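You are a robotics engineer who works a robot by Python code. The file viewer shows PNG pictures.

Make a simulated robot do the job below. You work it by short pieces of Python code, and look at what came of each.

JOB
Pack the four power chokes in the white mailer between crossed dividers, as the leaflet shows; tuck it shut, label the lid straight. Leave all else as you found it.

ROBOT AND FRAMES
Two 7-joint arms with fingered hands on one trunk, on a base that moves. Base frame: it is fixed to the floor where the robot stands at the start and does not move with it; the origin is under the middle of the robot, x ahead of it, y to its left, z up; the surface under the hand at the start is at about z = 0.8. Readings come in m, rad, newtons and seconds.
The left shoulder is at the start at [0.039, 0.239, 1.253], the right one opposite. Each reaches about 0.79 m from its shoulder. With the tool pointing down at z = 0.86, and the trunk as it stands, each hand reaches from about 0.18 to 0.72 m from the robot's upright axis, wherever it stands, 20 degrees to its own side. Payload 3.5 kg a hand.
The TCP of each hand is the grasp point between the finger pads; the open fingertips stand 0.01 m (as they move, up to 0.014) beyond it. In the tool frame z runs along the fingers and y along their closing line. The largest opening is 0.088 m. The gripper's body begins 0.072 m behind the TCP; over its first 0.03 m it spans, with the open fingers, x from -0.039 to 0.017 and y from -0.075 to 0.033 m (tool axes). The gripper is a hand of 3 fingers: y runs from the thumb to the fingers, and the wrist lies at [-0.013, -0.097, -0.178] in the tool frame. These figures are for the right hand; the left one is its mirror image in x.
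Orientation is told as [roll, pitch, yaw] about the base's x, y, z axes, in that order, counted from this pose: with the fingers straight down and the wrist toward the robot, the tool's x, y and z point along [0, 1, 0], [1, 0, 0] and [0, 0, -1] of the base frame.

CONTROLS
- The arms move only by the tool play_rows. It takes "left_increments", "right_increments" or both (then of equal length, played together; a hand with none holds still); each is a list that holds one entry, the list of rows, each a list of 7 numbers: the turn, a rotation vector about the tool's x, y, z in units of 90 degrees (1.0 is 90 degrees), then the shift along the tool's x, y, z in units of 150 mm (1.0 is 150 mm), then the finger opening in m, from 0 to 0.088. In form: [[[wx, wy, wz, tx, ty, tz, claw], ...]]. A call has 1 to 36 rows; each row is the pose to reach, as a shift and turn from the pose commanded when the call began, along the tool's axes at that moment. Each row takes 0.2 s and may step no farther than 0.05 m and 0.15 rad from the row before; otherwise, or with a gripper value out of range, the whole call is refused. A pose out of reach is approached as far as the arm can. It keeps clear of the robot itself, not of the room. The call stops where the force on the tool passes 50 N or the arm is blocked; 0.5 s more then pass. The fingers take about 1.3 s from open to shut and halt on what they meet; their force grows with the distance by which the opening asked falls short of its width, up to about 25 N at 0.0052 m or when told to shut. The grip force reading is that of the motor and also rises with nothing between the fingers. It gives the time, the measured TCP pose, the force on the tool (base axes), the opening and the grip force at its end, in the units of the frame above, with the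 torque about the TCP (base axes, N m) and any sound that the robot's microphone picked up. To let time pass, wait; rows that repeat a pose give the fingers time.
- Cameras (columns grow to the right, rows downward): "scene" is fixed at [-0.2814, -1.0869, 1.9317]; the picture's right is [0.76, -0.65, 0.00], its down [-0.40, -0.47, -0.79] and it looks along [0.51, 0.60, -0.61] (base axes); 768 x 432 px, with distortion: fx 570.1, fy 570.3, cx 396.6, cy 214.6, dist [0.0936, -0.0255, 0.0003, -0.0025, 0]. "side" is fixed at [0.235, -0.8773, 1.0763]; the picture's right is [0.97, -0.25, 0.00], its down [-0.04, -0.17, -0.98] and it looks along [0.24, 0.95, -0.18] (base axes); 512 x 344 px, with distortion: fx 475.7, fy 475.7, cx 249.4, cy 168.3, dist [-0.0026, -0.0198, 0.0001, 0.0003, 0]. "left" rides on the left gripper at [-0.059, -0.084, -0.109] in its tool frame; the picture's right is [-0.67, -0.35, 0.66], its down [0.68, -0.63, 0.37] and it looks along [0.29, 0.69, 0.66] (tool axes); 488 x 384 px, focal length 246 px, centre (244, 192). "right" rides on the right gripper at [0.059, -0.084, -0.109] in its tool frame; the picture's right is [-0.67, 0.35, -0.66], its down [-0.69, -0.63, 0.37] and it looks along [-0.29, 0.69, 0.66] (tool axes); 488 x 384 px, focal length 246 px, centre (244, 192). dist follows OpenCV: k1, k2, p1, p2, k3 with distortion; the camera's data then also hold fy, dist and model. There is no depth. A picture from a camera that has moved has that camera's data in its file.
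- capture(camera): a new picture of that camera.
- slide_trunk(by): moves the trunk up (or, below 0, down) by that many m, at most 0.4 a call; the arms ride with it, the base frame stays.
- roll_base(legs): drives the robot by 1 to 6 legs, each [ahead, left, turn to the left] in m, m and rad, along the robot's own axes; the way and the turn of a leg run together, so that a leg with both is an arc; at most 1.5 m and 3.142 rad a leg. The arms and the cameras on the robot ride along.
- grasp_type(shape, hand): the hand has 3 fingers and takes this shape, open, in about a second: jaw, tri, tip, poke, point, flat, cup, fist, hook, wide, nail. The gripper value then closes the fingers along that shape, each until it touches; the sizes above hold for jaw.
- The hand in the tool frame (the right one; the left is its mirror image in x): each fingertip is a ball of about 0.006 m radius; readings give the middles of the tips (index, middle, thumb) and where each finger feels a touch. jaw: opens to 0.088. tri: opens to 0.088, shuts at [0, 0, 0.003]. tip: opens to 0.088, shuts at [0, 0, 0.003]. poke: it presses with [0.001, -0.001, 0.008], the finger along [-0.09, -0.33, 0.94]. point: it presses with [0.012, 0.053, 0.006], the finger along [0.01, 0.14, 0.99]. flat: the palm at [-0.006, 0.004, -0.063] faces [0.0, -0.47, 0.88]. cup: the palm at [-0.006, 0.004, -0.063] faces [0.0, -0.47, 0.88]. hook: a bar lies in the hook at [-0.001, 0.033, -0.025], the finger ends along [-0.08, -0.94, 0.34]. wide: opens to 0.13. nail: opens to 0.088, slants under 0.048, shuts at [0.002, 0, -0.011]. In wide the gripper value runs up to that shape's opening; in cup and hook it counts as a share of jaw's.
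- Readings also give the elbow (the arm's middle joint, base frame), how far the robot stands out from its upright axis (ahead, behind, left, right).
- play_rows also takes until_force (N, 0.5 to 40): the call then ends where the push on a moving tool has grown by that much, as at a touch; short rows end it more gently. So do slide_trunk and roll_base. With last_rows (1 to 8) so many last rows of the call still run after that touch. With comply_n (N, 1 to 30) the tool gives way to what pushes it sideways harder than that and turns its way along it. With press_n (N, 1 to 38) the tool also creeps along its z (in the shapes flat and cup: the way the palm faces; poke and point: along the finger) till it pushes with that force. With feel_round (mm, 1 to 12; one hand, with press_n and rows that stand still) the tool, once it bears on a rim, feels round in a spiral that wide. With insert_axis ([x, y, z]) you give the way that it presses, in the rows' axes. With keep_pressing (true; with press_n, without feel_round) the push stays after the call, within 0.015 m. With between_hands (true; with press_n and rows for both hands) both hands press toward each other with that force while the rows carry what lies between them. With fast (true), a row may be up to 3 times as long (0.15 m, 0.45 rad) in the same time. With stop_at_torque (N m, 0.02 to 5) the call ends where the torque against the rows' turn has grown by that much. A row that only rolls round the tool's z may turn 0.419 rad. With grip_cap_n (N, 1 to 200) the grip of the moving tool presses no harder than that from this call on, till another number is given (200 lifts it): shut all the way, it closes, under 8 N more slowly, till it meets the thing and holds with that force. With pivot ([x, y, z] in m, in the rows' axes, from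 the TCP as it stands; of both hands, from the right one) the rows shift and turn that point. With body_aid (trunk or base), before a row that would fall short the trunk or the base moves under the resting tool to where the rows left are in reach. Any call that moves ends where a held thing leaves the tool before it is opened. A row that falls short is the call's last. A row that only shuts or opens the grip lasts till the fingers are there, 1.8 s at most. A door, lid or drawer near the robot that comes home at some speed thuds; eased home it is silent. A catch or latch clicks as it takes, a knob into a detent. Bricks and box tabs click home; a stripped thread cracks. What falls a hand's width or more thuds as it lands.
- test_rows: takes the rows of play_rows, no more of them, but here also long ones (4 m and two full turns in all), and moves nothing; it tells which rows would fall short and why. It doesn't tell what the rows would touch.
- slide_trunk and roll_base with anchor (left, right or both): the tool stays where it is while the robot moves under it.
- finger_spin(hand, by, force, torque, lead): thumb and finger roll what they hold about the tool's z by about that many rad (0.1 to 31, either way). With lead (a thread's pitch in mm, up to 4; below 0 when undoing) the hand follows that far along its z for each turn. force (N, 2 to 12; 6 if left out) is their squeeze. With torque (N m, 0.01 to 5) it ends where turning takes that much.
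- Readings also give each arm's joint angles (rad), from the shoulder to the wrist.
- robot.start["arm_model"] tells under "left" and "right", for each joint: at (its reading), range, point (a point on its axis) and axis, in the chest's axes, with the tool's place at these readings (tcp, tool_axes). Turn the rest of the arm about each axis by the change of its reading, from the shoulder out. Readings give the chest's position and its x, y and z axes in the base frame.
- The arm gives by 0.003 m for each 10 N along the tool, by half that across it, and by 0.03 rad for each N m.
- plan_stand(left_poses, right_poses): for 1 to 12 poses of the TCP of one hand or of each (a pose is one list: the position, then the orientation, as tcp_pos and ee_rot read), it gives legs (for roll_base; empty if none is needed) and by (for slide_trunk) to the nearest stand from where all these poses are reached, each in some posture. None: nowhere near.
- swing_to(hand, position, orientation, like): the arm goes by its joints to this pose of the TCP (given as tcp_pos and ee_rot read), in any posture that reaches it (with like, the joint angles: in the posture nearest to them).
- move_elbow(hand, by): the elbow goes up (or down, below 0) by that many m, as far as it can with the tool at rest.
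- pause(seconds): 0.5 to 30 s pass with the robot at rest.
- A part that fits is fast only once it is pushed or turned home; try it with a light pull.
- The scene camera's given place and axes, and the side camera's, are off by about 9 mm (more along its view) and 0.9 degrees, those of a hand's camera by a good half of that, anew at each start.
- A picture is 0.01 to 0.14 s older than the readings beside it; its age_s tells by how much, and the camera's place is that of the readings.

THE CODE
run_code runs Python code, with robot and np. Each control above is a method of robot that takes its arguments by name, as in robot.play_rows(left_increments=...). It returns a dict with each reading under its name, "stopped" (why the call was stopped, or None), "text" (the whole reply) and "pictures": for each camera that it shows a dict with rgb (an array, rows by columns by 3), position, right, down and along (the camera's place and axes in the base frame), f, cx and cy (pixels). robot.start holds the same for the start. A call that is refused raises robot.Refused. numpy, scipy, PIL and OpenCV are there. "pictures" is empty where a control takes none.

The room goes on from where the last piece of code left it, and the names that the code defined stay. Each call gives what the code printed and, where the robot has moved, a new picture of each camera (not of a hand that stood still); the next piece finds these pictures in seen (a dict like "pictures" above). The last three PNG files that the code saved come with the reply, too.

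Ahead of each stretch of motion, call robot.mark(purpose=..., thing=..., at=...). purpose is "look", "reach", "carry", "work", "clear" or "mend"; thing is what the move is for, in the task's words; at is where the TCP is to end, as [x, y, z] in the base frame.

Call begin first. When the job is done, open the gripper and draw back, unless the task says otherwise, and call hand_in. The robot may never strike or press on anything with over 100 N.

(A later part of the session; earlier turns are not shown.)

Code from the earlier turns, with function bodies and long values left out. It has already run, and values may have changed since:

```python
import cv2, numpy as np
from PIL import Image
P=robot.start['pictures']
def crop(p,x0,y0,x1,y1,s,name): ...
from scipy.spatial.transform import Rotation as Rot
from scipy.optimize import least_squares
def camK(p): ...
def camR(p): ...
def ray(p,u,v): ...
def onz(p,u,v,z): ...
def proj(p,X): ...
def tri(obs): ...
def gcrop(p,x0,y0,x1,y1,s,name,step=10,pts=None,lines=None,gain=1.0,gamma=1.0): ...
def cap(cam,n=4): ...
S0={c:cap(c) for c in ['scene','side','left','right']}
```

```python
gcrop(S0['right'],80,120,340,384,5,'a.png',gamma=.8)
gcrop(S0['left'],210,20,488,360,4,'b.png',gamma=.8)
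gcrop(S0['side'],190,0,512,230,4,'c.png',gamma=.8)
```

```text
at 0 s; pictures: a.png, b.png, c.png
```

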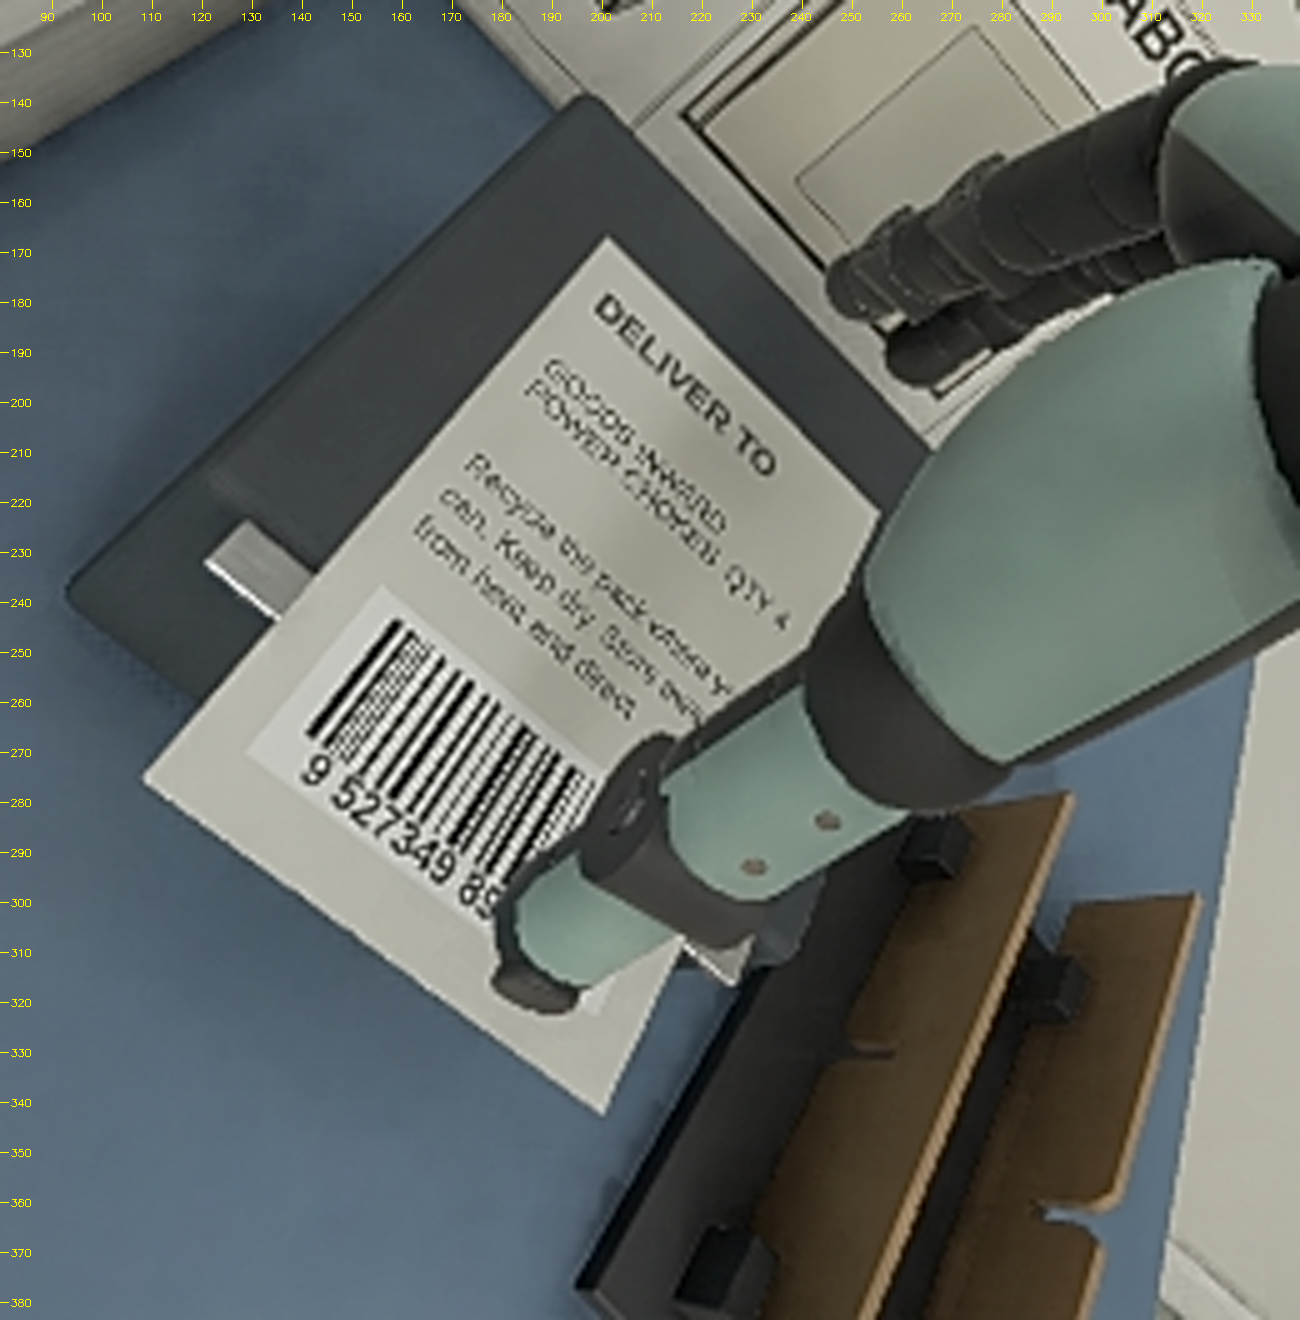

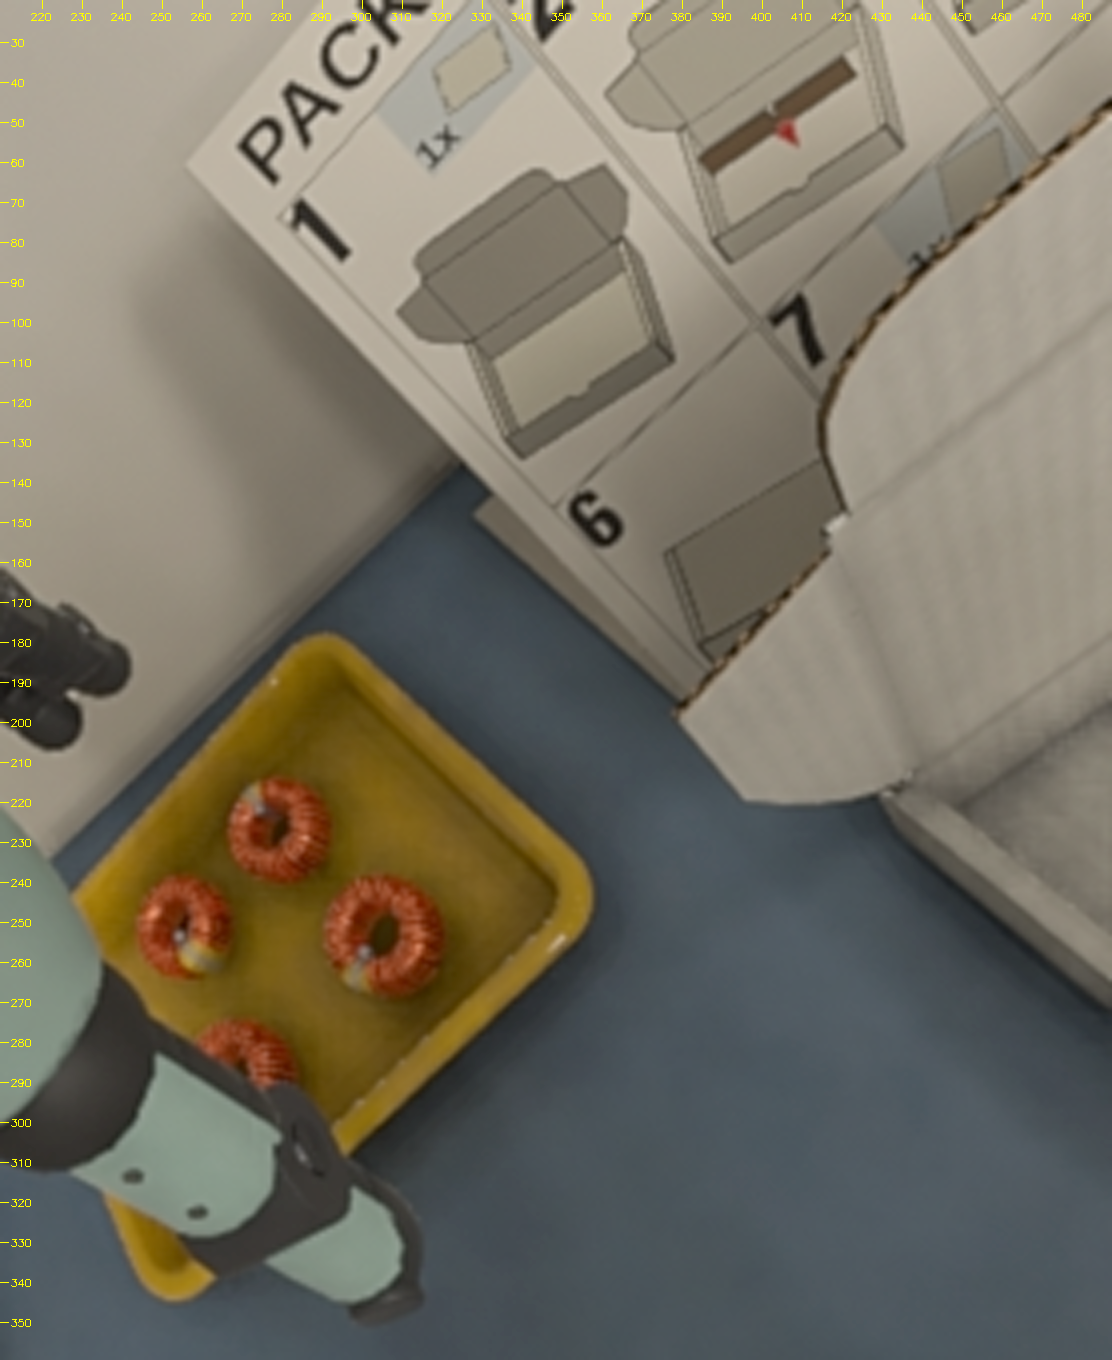

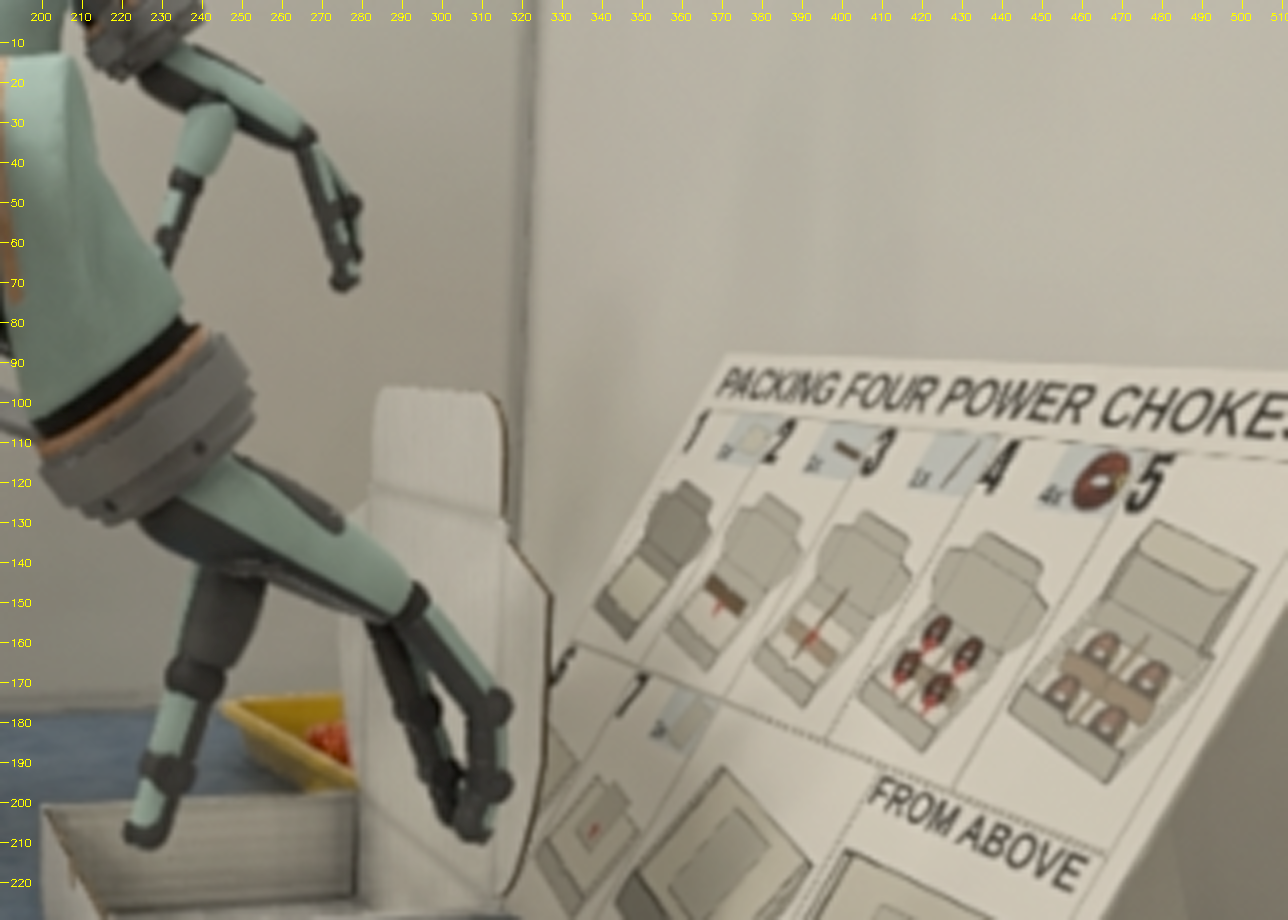

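```python
gcrop(S0['scene'],400,135,600,335,6,'a.png',gamma=.8)
gcrop(S0['scene'],290,90,400,200,9,'b.png',gamma=.8)
gcrop(S0['right'],0,0,260,210,5,'c.png',gamma=.9)
```

```text
at 0 s; pictures: a.png, b.png, c.png
```

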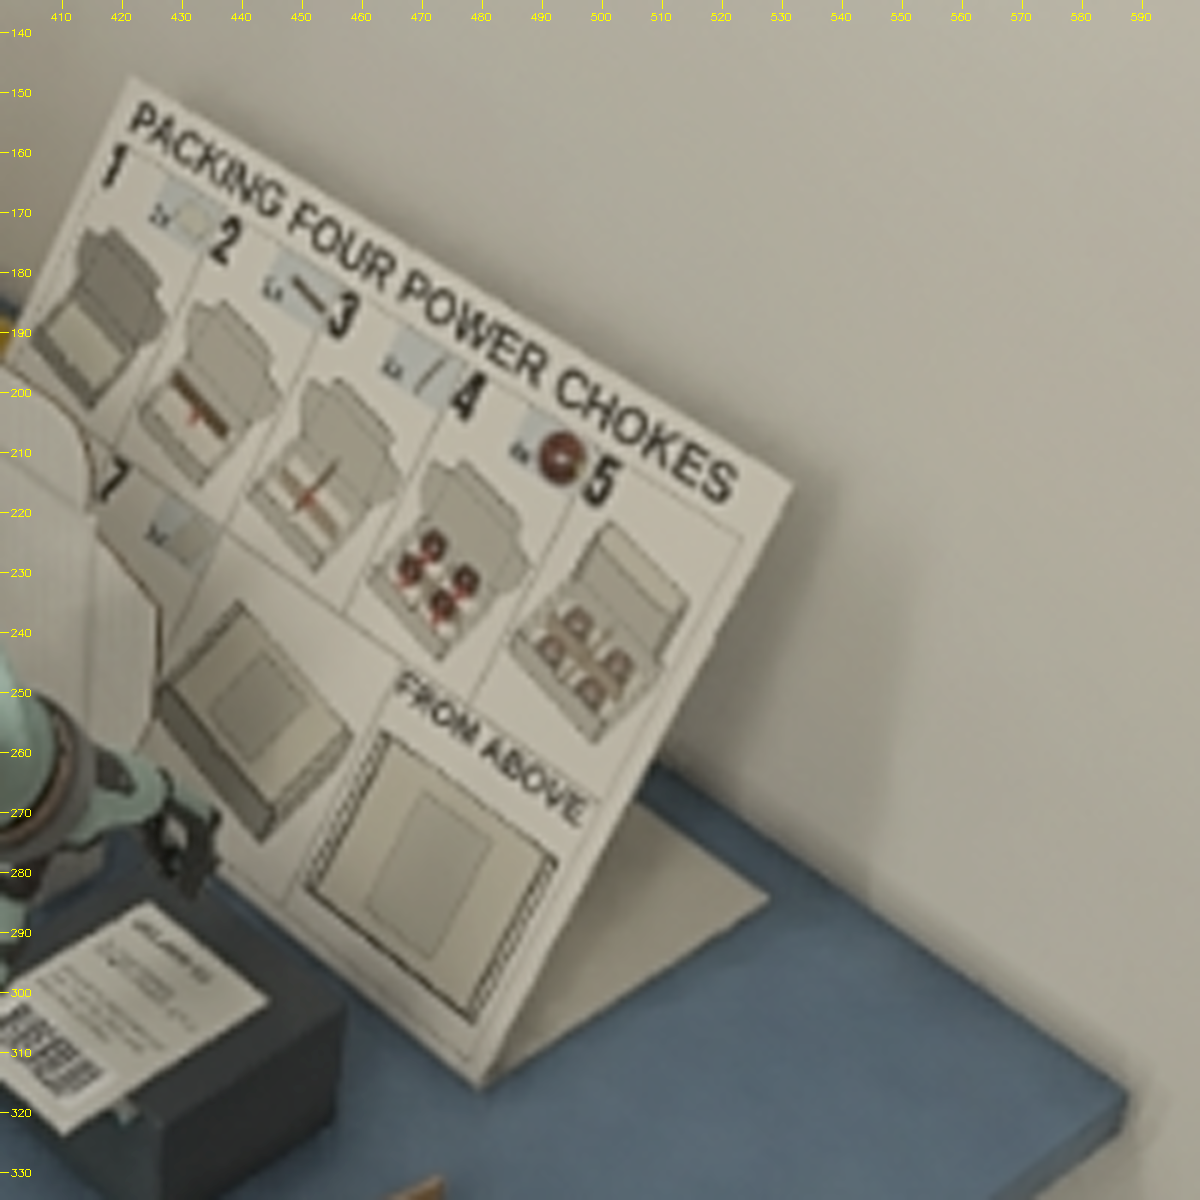

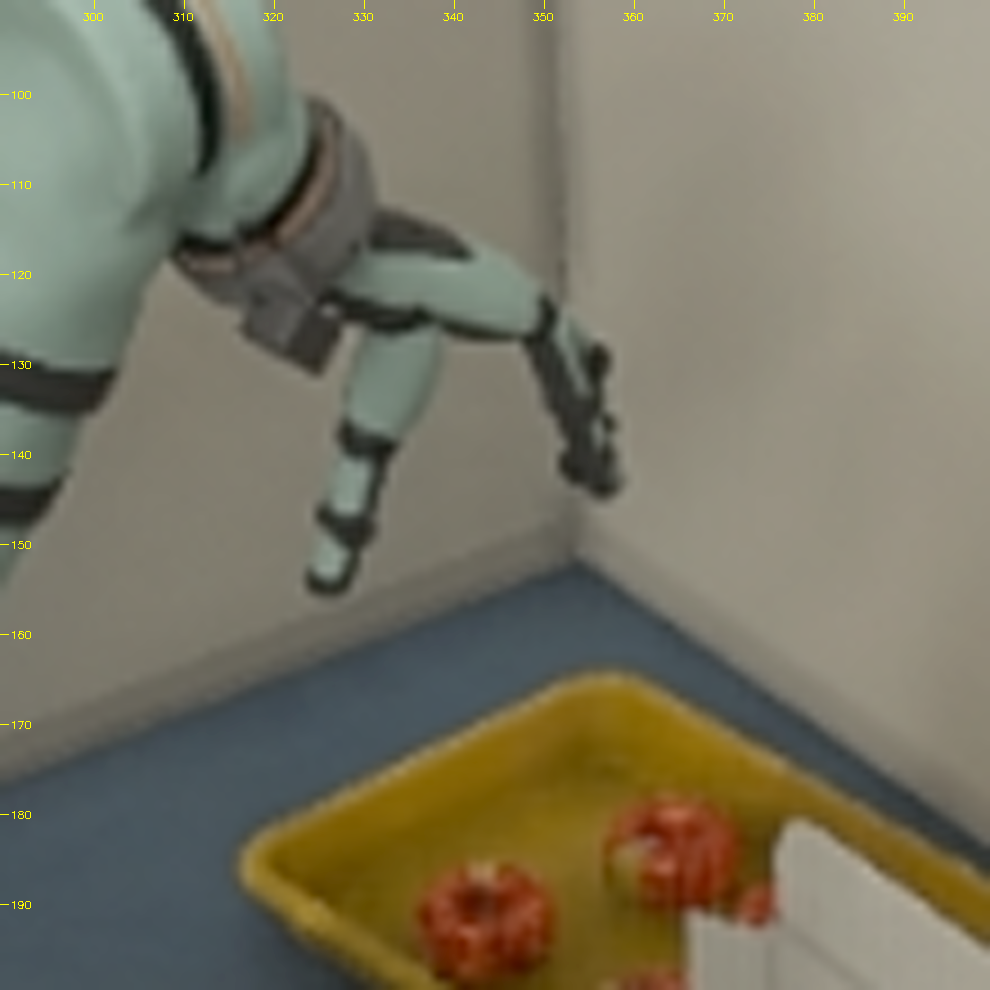

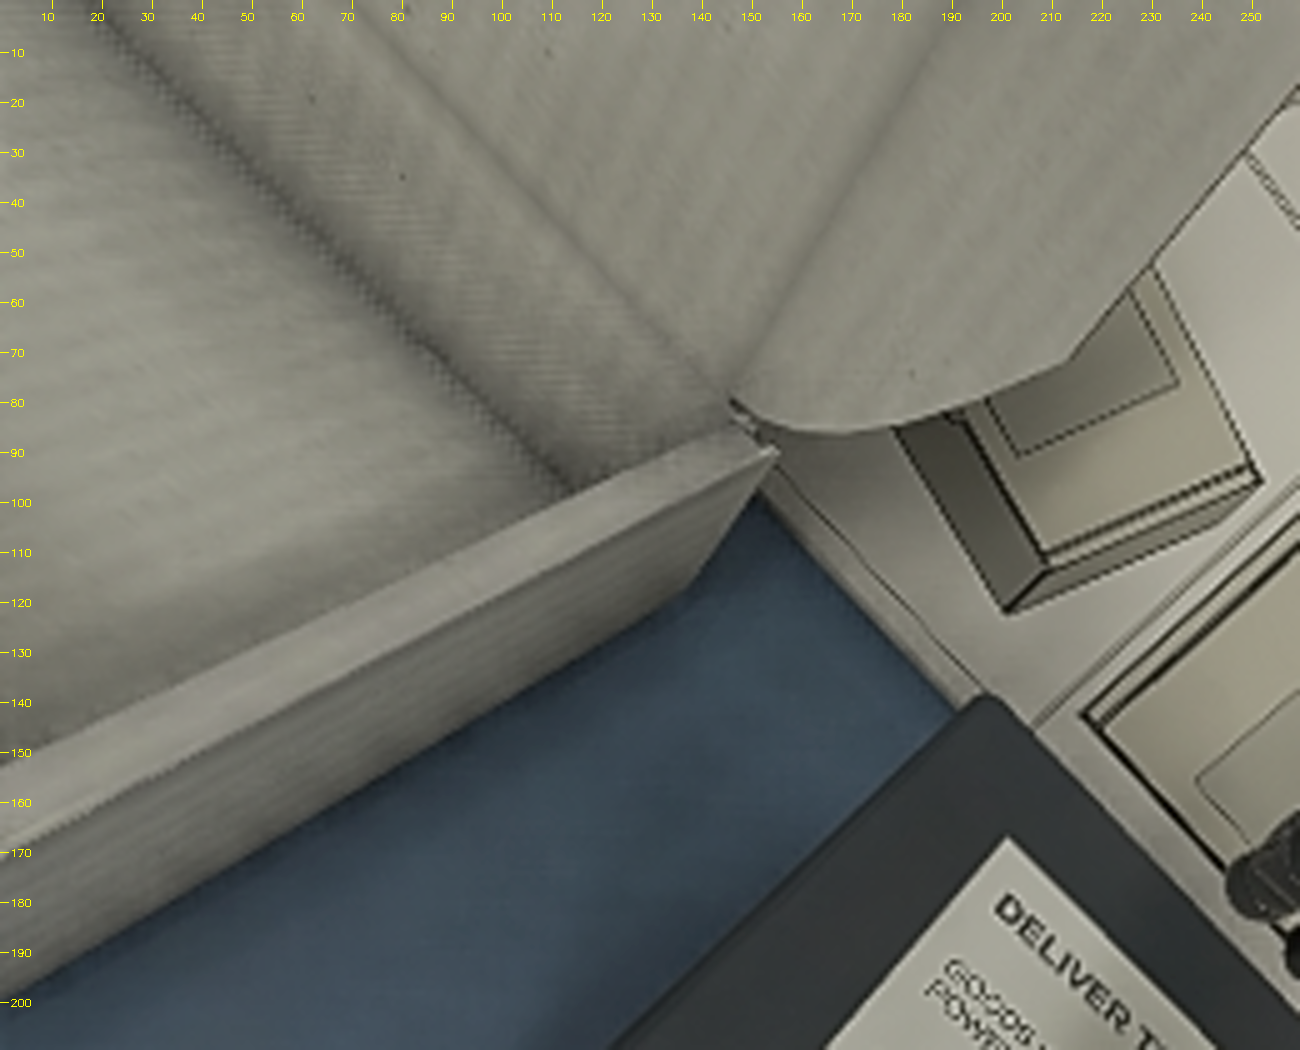

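```python
R0=np.array([[0,1,0],[1,0,0],[0,0,-1.]]).T
def Rof(rpy): return Rot.from_euler('xyz',rpy).as_matrix()@R0
def rpyof(R): return Rot.from_matrix(R@R0.T).as_euler('xyz')
def tips(r,h): return np.array(r[h+'_tcp_pos'])+np.array(r[h+'_fingertips'])@Rof(r[h+'_ee_rot']).T
VIEWS={}; OBS=[]; KNOWN={}
def addview(n,cam,p): VIEWS[n]=(cam,p)
def ob(view,cr,d,sig=.6):
    x0,y0,s=cr
    for n,(X,Y) in d.items(): OBS.append((view,n,x0+(X+.5)/s-.5,y0+(Y+.5)/s-.5,sig))
for c in S0: addview(c+'0',c,S0[c])
st=robot.start
for h in ['left','right']:
    for n,t in zip(['idx','mid','thb'],tips(st,h)): KNOWN[h+n+'0']=(t,.0015)
ob('scene0',(310,160,7),dict(labTL=(803,877),labTR=(944,992),labBL=(567,1023),labBR=(706,1149),boxFLt=(146,648),earRtip=(813,533),earLtip=(394,221),rightthb0=(621,968),dispFRb=(808,1272),ch_a=(238,226),ch_b=(383,173)))
ob('scene0',(400,310,10),dict(d2far=(735,210),d2near=(275,440),d1far=(905,328),d1near=(345,611)))
ob('scene0',(400,135,6),dict(lfTL=(131,75),lfTR=(796,486),lfBR=(482,1090),fa_BL=(307,886),fa_TL=(382,730),fa_BR=(473,1024),s7_r=(353,735),s7_b=(263,843),s1_b=(92,409),s5_b=(597,743),s5_t=(609,521),s5_r=(689,600),s4_b=(441,661),s2_b=(202,488),fal_TL=(425,790),fal_BL=(365,905)))
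ob('scene0',(290,90,9),dict(leftthb0=(329,578)),1.0)
ob('side0',(190,180,6),dict(labTL=(703,319),labTR=(838,438),labBL=(198,361),labBR=(277,493),boxFLt=(61,128),boxFRt=(168,320),boxFRb=(172,533),d2far=(1102,790),d2near=(298,821),d1far=(1303,941),lfBR=(1340,850),fa_BL=(1091,502),fa_TL=(1270,195),fa_BR=(1345,700),s7_r=(1219,217),s7_b=(1035,442),fal_TL=(1325,276),fal_BL=(1183,515)))
ob('side0',(190,180,6),dict(rightthb0=(215,168),rightmid0=(712,160)),1.5)
ob('side0',(190,0,4),dict(lfTL=(725,353),earRtip=(551,597),s1_b=(627,640),s5_b=(1109,783),s5_t=(1157,520),s5_r=(1256,568),s4_b=(925,752),s2_b=(708,672)))
ob('side0',(190,0,4),dict(leftidx0=(342,280)),1.5)
ob('right0',(80,120,5),dict(labTL=(608,236),labTR=(880,513),labBL=(142,778),labBR=(603,1115),d2far=(1068,792),d1far=(1197,895),fa_BL=(682,115),fal_TL=(973,27),fal_BL=(795,180)))
ob('right0',(80,120,5),dict(rightidx0=(856,286),rightmid0=(916,356)),1.5)
ob('right0',(0,0,5),dict(s7_r=(1263,481),s7_b=(1007,613),boxBRt=(778,451)))
ob('right0',(240,0,7),dict(s5_b=(727,911),s5_t=(1019,371),s5_r=(1113,661),s4_b=(400,568),fa_TL=(176,688)))
ob('right0',(0,0,3),dict(lfTR=(1362,203)))
ob('left0',(210,20,4),dict(lfTL=(185,164),s1_b=(522,459),s2_b=(731,262),earLtip=(677,715)))
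ob('left0',(210,20,4),dict(leftidx0=(104,668),leftmid0=(54,722),ch_b=(185,926)),1.5)
CORR={c:np.zeros(6) for c in S0}
def cc(cam,p,x=None):
    x=CORR[cam] if x is None else x
    R=camR(p); q=dict(p); q['position']=np.array(p['position'])+R.T@x[3:]
    R2=Rot.from_rotvec(x[:3]).as_matrix()@R
    q['right'],q['down'],q['along']=R2; return q
PTS={}
def BA(verbose=True,extra=None):
    cams=list(CORR)
    from collections import defaultdict
    by=defaultdict(list)
    for o in OBS: by[o[1]].append(o)
    names=[n for n in by if len(by[n])>=2 or n in KNOWN]
    X0=[]
    for n in names:
        X0.append(KNOWN[n][0] if n in KNOWN else tri([(cc(*VIEWS[o[0]]),o[2],o[3]) for o in by[n]])[0])
    use=[o for o in OBS if o[1] in names]; ix={n:i for i,n in enumerate(names)}
    vs={v:[o for o in use if o[0]==v] for v in VIEWS}; vs={v:l for v,l in vs.items() if l}
    hv=[v for v in vs if VIEWS[v][0] in('left','right')]
    def f(x):
        C=dict(zip(cams,x[:24].reshape(4,6))); X=x[24:24+3*len(names)].reshape(-1,3); E=dict(zip(hv,x[24+3*len(names):].reshape(-1,6))); r=[]
        for v,l in vs.items():
            cam,p=VIEWS[v]; q=cc(cam,p,C[cam]+E.get(v,0)); uv=proj(q,X[[ix[o[1]] for o in l]])
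            r.append(((uv-np.array([o[2:4] for o in l]))/np.array([o[4] for o in l])[:,None]).ravel())
        for c in cams:
            k=1 if c in('scene','side') else .6
            r.append(C[c][:3]/(.011*k)); r.append(C[c][3:]/(np.array([.005,.005,.009])*k))
        for v in hv: r.append(E[v][:3]/.0015); r.append(E[v][3:]/.0004)
        for n in names:
            if n in KNOWN: r.append((X[ix[n]]-KNOWN[n][0])/KNOWN[n][1])
        if extra: r.append(np.array(extra({n:X[i] for n,i in ix.items()})))
        return np.concatenate(r)
    x0=np.concatenate([np.concatenate([CORR[c] for c in cams]),np.ravel(X0),np.zeros(6*len(hv))])
    s=least_squares(f,x0,loss='soft_l1',f_scale=2,x_scale=.01)
    for c,x in zip(cams,s.x[:24].reshape(4,6)): CORR[c]=x
    X=s.x[24:24+3*len(names)].reshape(-1,3)
    for n in names: PTS[n]=X[ix[n]]
    if verbose:
        for c in cams: print(c,CORR[c])
        for n in names:
            e=[(o[0],round(float(np.linalg.norm(proj(cc(*VIEWS[o[0]]),PTS[n])[0]-o[2:4])),1)) for o in by[n]]
            print(n,PTS[n],e)
BA()
```

```text
scene [-0.0092  0.0069  0.0094  0.0011  0.0026 -0.008 ]
side [ 0.0071 -0.0107  0.0078  0.0011  0.0007 -0.0118]
left [-0.0074 -0.0088  0.0038 -0.0025 -0.0004 -0.0061]
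right [ 0.0022  0.0033  0.005   0.0021  0.0043 -0.0081]
labTL [ 0.4673 -0.3122  0.8752] [('scene0', 0.2), ('side0', 0.2), ('right0', 0.0)]
labTR [ 0.4663 -0.3889  0.8753] [('scene0', 0.1), ('side0', 0.2), ('right0', 0.2)]
labBL [ 0.3517 -0.3121  0.8745] [('scene0', 0.1), ('side0', 0.2), ('right0', 0.3)]
labBR [ 0.3514 -0.389   0.8742] [('scene0', 0.1), ('side0', 0.4), ('right0', 0.3)]
boxFLt [ 0.3664 -0.0233  0.8526] [('scene0', 0.4), ('side0', 0.3)]
earRtip [ 0.518  -0.2562  0.9806] [('scene0', 0.1), ('side0', 0.1)]
earLtip [ 0.5105 -0.007   0.9919] [('scene0', 0.1), ('left0', 0.2)]
rightthb0 [ 0.3493 -0.3452  0.9273] [('scene0', 0.8), ('side0', 1.2)]
ch_b [0.6635 0.2097 0.8348] [('scene0', 0.2), ('left0', 0.8)]
d2far [ 0.4724 -0.4861  0.8468] [('scene0', 0.2), ('side0', 0.2), ('right0', 0.2)]
d2near [ 0.3363 -0.4673  0.8488] [('scene0', 0.0), ('side0', 0.0)]
d1far [ 0.4775 -0.5382  0.8472] [('scene0', 0.1), ('side0', 0.2), ('right0', 0.3)]
lfTL [ 0.7091 -0.027   1.0691] [('scene0', 1.6), ('side0', 2.1), ('left0', 0.4)]
lfTR [ 0.705  -0.441   1.0657] [('scene0', 0.3), ('right0', 0.2)]
lfBR [ 0.5545 -0.4376  0.8   ] [('scene0', 0.2), ('side0', 0.1)]
fa_BL [ 0.5673 -0.3131  0.8227] [('scene0', 0.2), ('side0', 0.1), ('right0', 0.1)]
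fa_TL [ 0.6094 -0.3137  0.896 ] [('scene0', 0.4), ('side0', 0.2), ('right0', 0.2)]
fa_BR [ 0.564  -0.4218  0.8231] [('scene0', 0.2), ('side0', 0.1)]
s7_r [ 0.6039 -0.3013  0.8874] [('scene0', 0.4), ('side0', 0.2), ('right0', 0.2)]
s7_b [ 0.5694 -0.2812  0.8258] [('scene0', 0.1), ('side0', 0.1), ('right0', 0.0)]
s1_b [ 0.6554 -0.044   0.9227] [('scene0', 5.9), ('side0', 1.4), ('left0', 0.7)]
s5_b [ 0.6337 -0.4131  0.9426] [('scene0', 0.2), ('side0', 0.1), ('right0', 0.0)]
s5_t [ 0.6778 -0.3708  1.0179] [('scene0', 0.3), ('side0', 0.2), ('right0', 0.2)]
s5_r [ 0.6708 -0.4222  1.0089] [('scene0', 0.1), ('side0', 0.2), ('right0', 0.2)]
s4_b [ 0.6305 -0.3249  0.9328] [('scene0', 0.1), ('side0', 0.0), ('right0', 0.1)]
s2_b [ 0.6525 -0.1323  0.9242] [('scene0', 5.3), ('side0', 0.9), ('left0', 0.5)]
fal_TL [ 0.6028 -0.3474  0.8863] [('scene0', 0.2), ('side0', 0.2), ('right0', 0.2)]
fal_BL [ 0.5716 -0.3463  0.8324] [('scene0', 0.4), ('side0', 0.2), ('right0', 0.1)]
leftthb0 [0.4382 0.0713 1.1038] [('scene0', 1.3)]
rightmid0 [ 0.4499 -0.3547  0.9246] [('side0', 0.9), ('right0', 0.7)]
leftidx0 [0.5384 0.064  1.1008] [('side0', 0.7), ('left0', 1.0)]
rightidx0 [ 0.4487 -0.3397  0.9259] [('right0', 1.2)]
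leftmid0 [0.5393 0.0791 1.1005] [('left0', 1.0)]
at 0 s; pictures: none, as the robot has not moved
```

```python
OBS=[o for o in OBS if not(o[0]=='left0' and o[1] in('s1_b','s2_b'))]
ob('left0',(210,20,4),dict(s1_b=(675,360),s2_b=(905,148)))
BA()
def V(n): return cc(*VIEWS[n])
def px(cr,X,Y): return cr[0]+(X+.5)/cr[2]-.5, cr[1]+(Y+.5)/cr[2]-.5
print('box FRt',onz(V('side0'),*px((190,180,6),168,320),.852),'FRb',onz(V('side0'),*px((190,180,6),172,533),.80))
print('box BRt',onz(V('right0'),*px((0,0,5),778,451),.852),'BRb',onz(V('right0'),*px((0,0,5),690,588),.80))
print('box BLt',onz(V('left0'),*px((210,20,4),880,795),.852))
print('d1near',onz(V('scene0'),*px((400,310,10),345,611),.847))
for n,xy in dict(a=(240,1070),b=(185,926),c=(279,829),d=(384,935)).items(): print(n,onz(V('left0'),*px((210,20,4),*xy),.818))
for n,xy in dict(a=(238,226),b=(383,173),d=(370,315)).items(): print(n,onz(V('scene0'),*px((310,160,7),*xy),.818))
```

```text
scene [-0.0067  0.005   0.0076 -0.0009  0.0004  0.0013]
side [ 0.0029 -0.0081  0.0067  0.0026  0.0031 -0.0091]
left [-0.0013  0.0016  0.0006 -0.0021 -0.0006  0.0019]
right [ 0.0046  0.0012  0.0035  0.0024  0.0049 -0.0071]
labTL [ 0.466  -0.3136  0.8764] [('scene0', 0.2), ('side0', 0.2), ('right0', 0.1)]
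labTR [ 0.4651 -0.3897  0.8762] [('scene0', 0.1), ('side0', 0.1), ('right0', 0.2)]
labBL [ 0.3517 -0.3131  0.8756] [('scene0', 0.2), ('side0', 0.4), ('right0', 0.4)]
labBR [ 0.3512 -0.3895  0.875 ] [('scene0', 0.0), ('side0', 0.3), ('right0', 0.3)]
boxFLt [ 0.3649 -0.0295  0.856 ] [('scene0', 0.4), ('side0', 0.3)]
earRtip [ 0.516  -0.2589  0.9814] [('scene0', 0.1), ('side0', 0.1)]
earLtip [ 0.5178 -0.002   0.984 ] [('scene0', 0.3), ('left0', 0.1)]
rightthb0 [ 0.3494 -0.3454  0.9274] [('scene0', 0.7), ('side0', 1.1)]
ch_b [0.6792 0.2266 0.8154] [('scene0', 0.1), ('left0', 0.4)]
d2far [ 0.4711 -0.4864  0.8479] [('scene0', 0.1), ('side0', 0.2), ('right0', 0.2)]
d2near [ 0.3366 -0.4666  0.8491] [('scene0', 0.1), ('side0', 0.0)]
d1far [ 0.4761 -0.5383  0.8482] [('scene0', 0.0), ('side0', 0.2), ('right0', 0.3)]
lfTL [ 0.711  -0.0214  1.0662] [('scene0', 0.3), ('side0', 0.2), ('left0', 0.2)]
lfTR [ 0.7019 -0.442   1.0653] [('scene0', 0.3), ('right0', 0.2)]
lfBR [ 0.5516 -0.4391  0.8024] [('scene0', 0.2), ('side0', 0.1)]
fa_BL [ 0.5647 -0.315   0.8247] [('scene0', 0.1), ('side0', 0.1), ('right0', 0.1)]
fa_TL [ 0.6065 -0.3156  0.8972] [('scene0', 0.2), ('side0', 0.1), ('right0', 0.2)]
fa_BR [ 0.5611 -0.4233  0.8251] [('scene0', 0.2), ('side0', 0.1)]
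s7_r [ 0.601  -0.3033  0.8887] [('scene0', 0.2), ('side0', 0.1), ('right0', 0.1)]
s7_b [ 0.5667 -0.2834  0.828 ] [('scene0', 0.2), ('side0', 0.1), ('right0', 0.1)]
s1_b [ 0.6329 -0.0847  0.934 ] [('scene0', 0.2), ('side0', 0.2), ('left0', 0.3)]
s5_b [ 0.6309 -0.4141  0.943 ] [('scene0', 0.3), ('side0', 0.1), ('right0', 0.1)]
s5_t [ 0.6747 -0.3723  1.0177] [('scene0', 0.2), ('side0', 0.1), ('right0', 0.2)]
s5_r [ 0.6677 -0.4233  1.0088] [('scene0', 0.2), ('side0', 0.3), ('right0', 0.2)]
s4_b [ 0.6275 -0.3267  0.9336] [('scene0', 0.1), ('side0', 0.1), ('right0', 0.1)]
s2_b [ 0.6316 -0.1654  0.9333] [('scene0', 0.2), ('side0', 0.1), ('left0', 0.1)]
fal_TL [ 0.6001 -0.3489  0.8875] [('scene0', 0.1), ('side0', 0.2), ('right0', 0.2)]
fal_BL [ 0.5691 -0.3478  0.8341] [('scene0', 0.2), ('side0', 0.1), ('right0', 0.1)]
leftthb0 [0.4386 0.0708 1.1034] [('scene0', 0.6)]
rightmid0 [ 0.4495 -0.3553  0.9249] [('side0', 0.7), ('right0', 0.5)]
leftidx0 [0.5382 0.0651 1.1012] [('side0', 0.2), ('left0', 0.3)]
rightidx0 [ 0.4485 -0.3405  0.926 ] [('right0', 0.7)]
leftmid0 [0.5392 0.0798 1.1008] [('left0', 0.7)]
box FRt [ 0.3639 -0.2125  0.852 ] FRb [ 0.3627 -0.2231  0.8   ]
box BRt [ 0.5196 -0.2306  0.852 ] BRb [ 0.5217 -0.2304  0.8   ]
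box BLt [ 0.5193 -0.0319  0.852 ]
d1near [ 0.3173 -0.5114  0.847 ]
a [0.5979 0.2318 0.818 ]
b [0.6765 0.2252 0.818 ]
c [0.6818 0.1534 0.818 ]
d [0.6037 0.1376 0.818 ]
a [0.5963 0.2324 0.818 ]
b [0.6773 0.2236 0.818 ]
d [0.6013 0.1345 0.818 ]
at 0 s; pictures: none, as the robot has not moved
```

```python
from scipy.spatial.transform import Slerp
from scipy.interpolate import PchipInterpolator
LAST=dict(robot.start)
def upd(r):
    for k,v in r.items():
        if k not in('pictures',): LAST[k]=v
    return r
def pose(h): return np.array(LAST[h+'_tcp_pos'],float),Rof(LAST[h+'_ee_rot'])
def Ry(yaw,pitch=0,roll=0):  # degrees; pitch/roll about the yawed axes
    return Rot.from_euler('z',yaw,degrees=True).as_matrix()@Rot.from_euler('y',pitch,degrees=True).as_matrix()@Rot.from_euler('x',roll,degrees=True).as_matrix()@R0
GRIP={'left':.088,'right':.088}
def torows(h,poses,base=None):
    p0,Q0=pose(h) if base is None else base
    return [[*map(float,Rot.from_matrix(Q0.T@Q).as_rotvec()/(np.pi/2)),*map(float,Q0.T@(np.array(p)-p0)/.15),float(g)] for p,Q,g in poses]
def path(h,wps,v=.03,w=.12,n=None,ease=True,base=None,g0=None):
    """smooth path through waypoints (pos,R,grip); v,w = most per row"""
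    p0,Q0=pose(h) if base is None else base
    Ps=[p0];Qs=[Q0];Gs=[GRIP[h] if g0 is None else g0]
    for p,Q,g in wps:
        Ps.append(Ps[-1] if p is None else np.array(p,float));Qs.append(Qs[-1] if Q is None else Q);Gs.append(Gs[-1] if g is None else g)
    d=[max(np.linalg.norm(Ps[i+1]-Ps[i])/v,Rot.from_matrix(Qs[i].T@Qs[i+1]).magnitude()/w,1e-3) for i in range(len(Ps)-1)]
    s=np.concatenate([[0],np.cumsum(d)])
    fp=PchipInterpolator(s,np.array(Ps)); sl=Slerp(s,Rot.from_matrix(np.array(Qs)))
    N=n or max(2,int(np.ceil(s[-1]*(1.25 if ease else 1))))
    while True:
        t=np.arange(1,N+1)/N
        if ease:
            a=.2; t=np.where(t<a,t*t/(2*a),np.where(t>1-a,1-a-(1-t)**2/(2*a),t-a/2))/(1-a)
        t=np.clip(t,0,1)*s[-1]
        out=[(fp(x),sl(x).as_matrix(),float(np.interp(x,s,Gs))) for x in t]
        pp=[p0]+[o[0] for o in out]; qq=[Q0]+[o[1] for o in out]
        if n or (max(np.linalg.norm(b-a_) for a_,b in zip(pp,pp[1:]))<.048 and max(Rot.from_matrix(a_.T@b).magnitude() for a_,b in zip(qq,qq[1:]))<.147): return out
        N+=1
def show(r,hs=('left','right')):
    print('t',r.get('time_s'),'stopped:',r.get('stopped'))
    for h in hs:
        print(h,np.array(LAST[h+'_tcp_pos']),np.degrees(LAST[h+'_ee_rot']).round(1),'F',LAST[h+'_ft_force'],'T',LAST[h+'_wrist_torque'],'w',LAST[h+'_grip_width'],'gf',LAST[h+'_finger_force'],'q',LAST[h+'_joint angles'])
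    ex=[l for l in r['text'].split('\n') if not any(l.startswith(k) for k in('time_s','left_tcp','right_tcp','left_ee','right_ee','left_ft','right_ft','left_wrist','right_wrist','left_grip_w','right_grip_w','left_finger_f','right_finger_f','left_joint','right_joint','left_shape','right_shape','left_fingertips','right_fingertips','left_elbow','right_elbow','trunk travel','robot x','stands out','chest '))]
    print(' | '.join(ex))
def play(left=None,right=None,quiet=False,**kw):
    a={}
    if left is not None and right is not None:
        N=max(len(left),len(right)); left=left+[left[-1]]*(N-len(left)); right=right+[right[-1]]*(N-len(right))
    if left is not None: a['left_increments']=[torows('left',left)]
    if right is not None: a['right_increments']=[torows('right',right)]
    r=upd(robot.play_rows(**a,**kw))
    if left is not None: GRIP['left']=left[-1][2]
    if right is not None: GRIP['right']=right[-1][2]
    if not quiet: show(r,[h for h,x in(('left',left),('right',right)) if x is not None])
    return r
def test(h,poses):
    r=robot.test_rows(**{h+'_increments':[torows(h,poses)]}); print(r['text']); return r
print('disp FRb',onz(V('scene0'),*px((310,160,7),808,1272),.802),onz(V('scene0'),*px((310,160,7),1022,1130),.802))
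print('table front',onz(V('scene0'),373,340,.802),onz(V('scene0'),*px((400,310,10),440,990),.802),'corner',onz(V('scene0'),*px((400,135,6),1130,1097),.802),onz(V('scene0'),*px((290,90,9),578,562),.802))
test('right',[([.417,-.528,.90],Ry(81),.03),([.417,-.528,.835],Ry(81),.03),([.417,-.528,.95],Ry(81),.03),([.442,-.15,.95],Ry(0),.03),([.442,-.15,.83],Ry(0),.03),([.442,-.15,.95],Ry(0),.03),([.404,-.4765,.95],Ry(81),.03),([.404,-.4765,.835],Ry(81),.03),([.442,-.13,.95],Ry(90),.03),([.442,-.13,.83],Ry(90),.03)])
for yaw in (0,-45,-90):
    print('yaw',yaw)
    test('left',[([.598,.232,.9],Ry(yaw),.07),([.598,.232,.815],Ry(yaw),.07),([.677,.225,.815],Ry(yaw),.07),([.682,.153,.815],Ry(yaw),.07),([.603,.137,.815],Ry(yaw),.07),([.48,-.085,.815],Ry(yaw),.07),([.48,-.175,.815],Ry(yaw),.07),([.405,-.175,.815],Ry(yaw),.07),([.405,-.085,.815],Ry(yaw),.07)])
```

```text
disp FRb [ 0.3851 -0.4083  0.802 ] [ 0.4915 -0.4098  0.802 ]
table front [ 0.2875 -0.3212  0.802 ] [ 0.2892 -0.5752  0.802 ] corner [ 0.767  -0.6202  0.802 ] [0.7916 0.4386 0.802 ]
every row is in reach
right fingertips at the last pose, as now bent (base frame): [[0.436, -0.081, 0.829], [0.45, -0.08, 0.828], [0.442, -0.18, 0.83]]
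yaw 0
left hand would fall short: row 3, 4, 7 (row 3: the arm is stretched; short by 0.009 m and 0.0 rad; another posture of the arm reaches the last pose; with body_aid the robot looks for a place from which the rows are in reach)
left fingertips at the last pose, as now bent (base frame): [[0.453, -0.091, 0.814], [0.454, -0.077, 0.813], [0.354, -0.086, 0.815]]
yaw -45
left hand would fall short: row 3, 4, 5 (row 3: the arm is stretched; short by 0.051 m and 0.0 rad; another posture of the arm reaches the last pose; with body_aid the robot looks for a place from which the rows are in reach)
left fingertips at the last pose, as now bent (base frame): [[0.435, -0.124, 0.814], [0.446, -0.115, 0.813], [0.369, -0.051, 0.815]]
yaw -90
left hand would fall short: row 1, 2, 3, 4, 5, 6, 7 (row 1: the arm is stretched; short by 0.01 m and 0.052 rad; another posture of the arm reaches the last pose; with body_aid the robot looks for a place from which the rows are in reach)
left fingertips at the last pose, as now bent (base frame): [[0.399, -0.135, 0.814], [0.413, -0.136, 0.813], [0.404, -0.036, 0.815]]
at 0 s; pictures: scene, side
```

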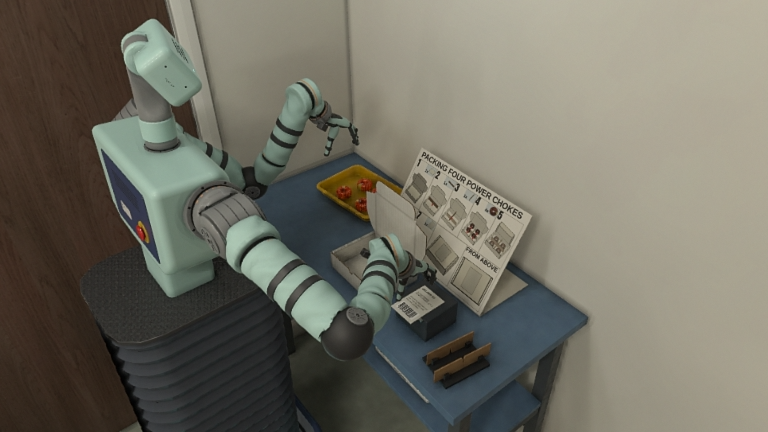

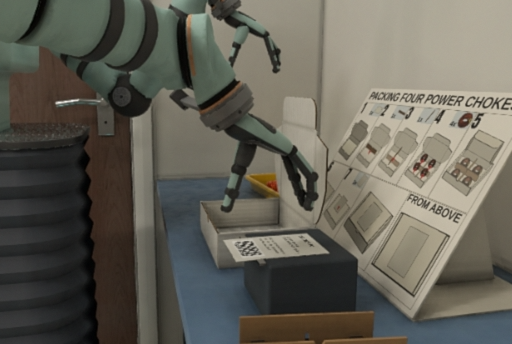

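```python
robot.mark(purpose="reach",thing="divider with the slot up",at=[.4185,-.528,.836])
r=play(right=path('right',[([.412,-.47,.925],Ry(58),.045),([.4185,-.528,.882],Ry(81.3),.028)]))
S1={c:cap(c) for c in ['scene','side','right']}
gcrop(S1['right'],0,0,488,384,3,'a.png',step=20,gamma=.8)
gcrop(S1['scene'],320,170,440,310,9,'b.png',gamma=.9)
gcrop(S1['side'],190,80,400,344,5,'c.png',gamma=.9)
```

```text
t 3.5 stopped: None
right [ 0.419  -0.5301  0.8832] [-0.1  0.  81.2] F [-0.1, 0.0, 0.9] T [0.05, -0.03, 0.0] w 0.044 gf 0.1 q [0.606, 1.098, -0.545, 0.693, 2.513, -1.841, -1.367]
right joints allow a turn about the tool's z of: [1.222, -0.349]
at 4 s; pictures: scene, right, side, a.png, b.png, c.png
```

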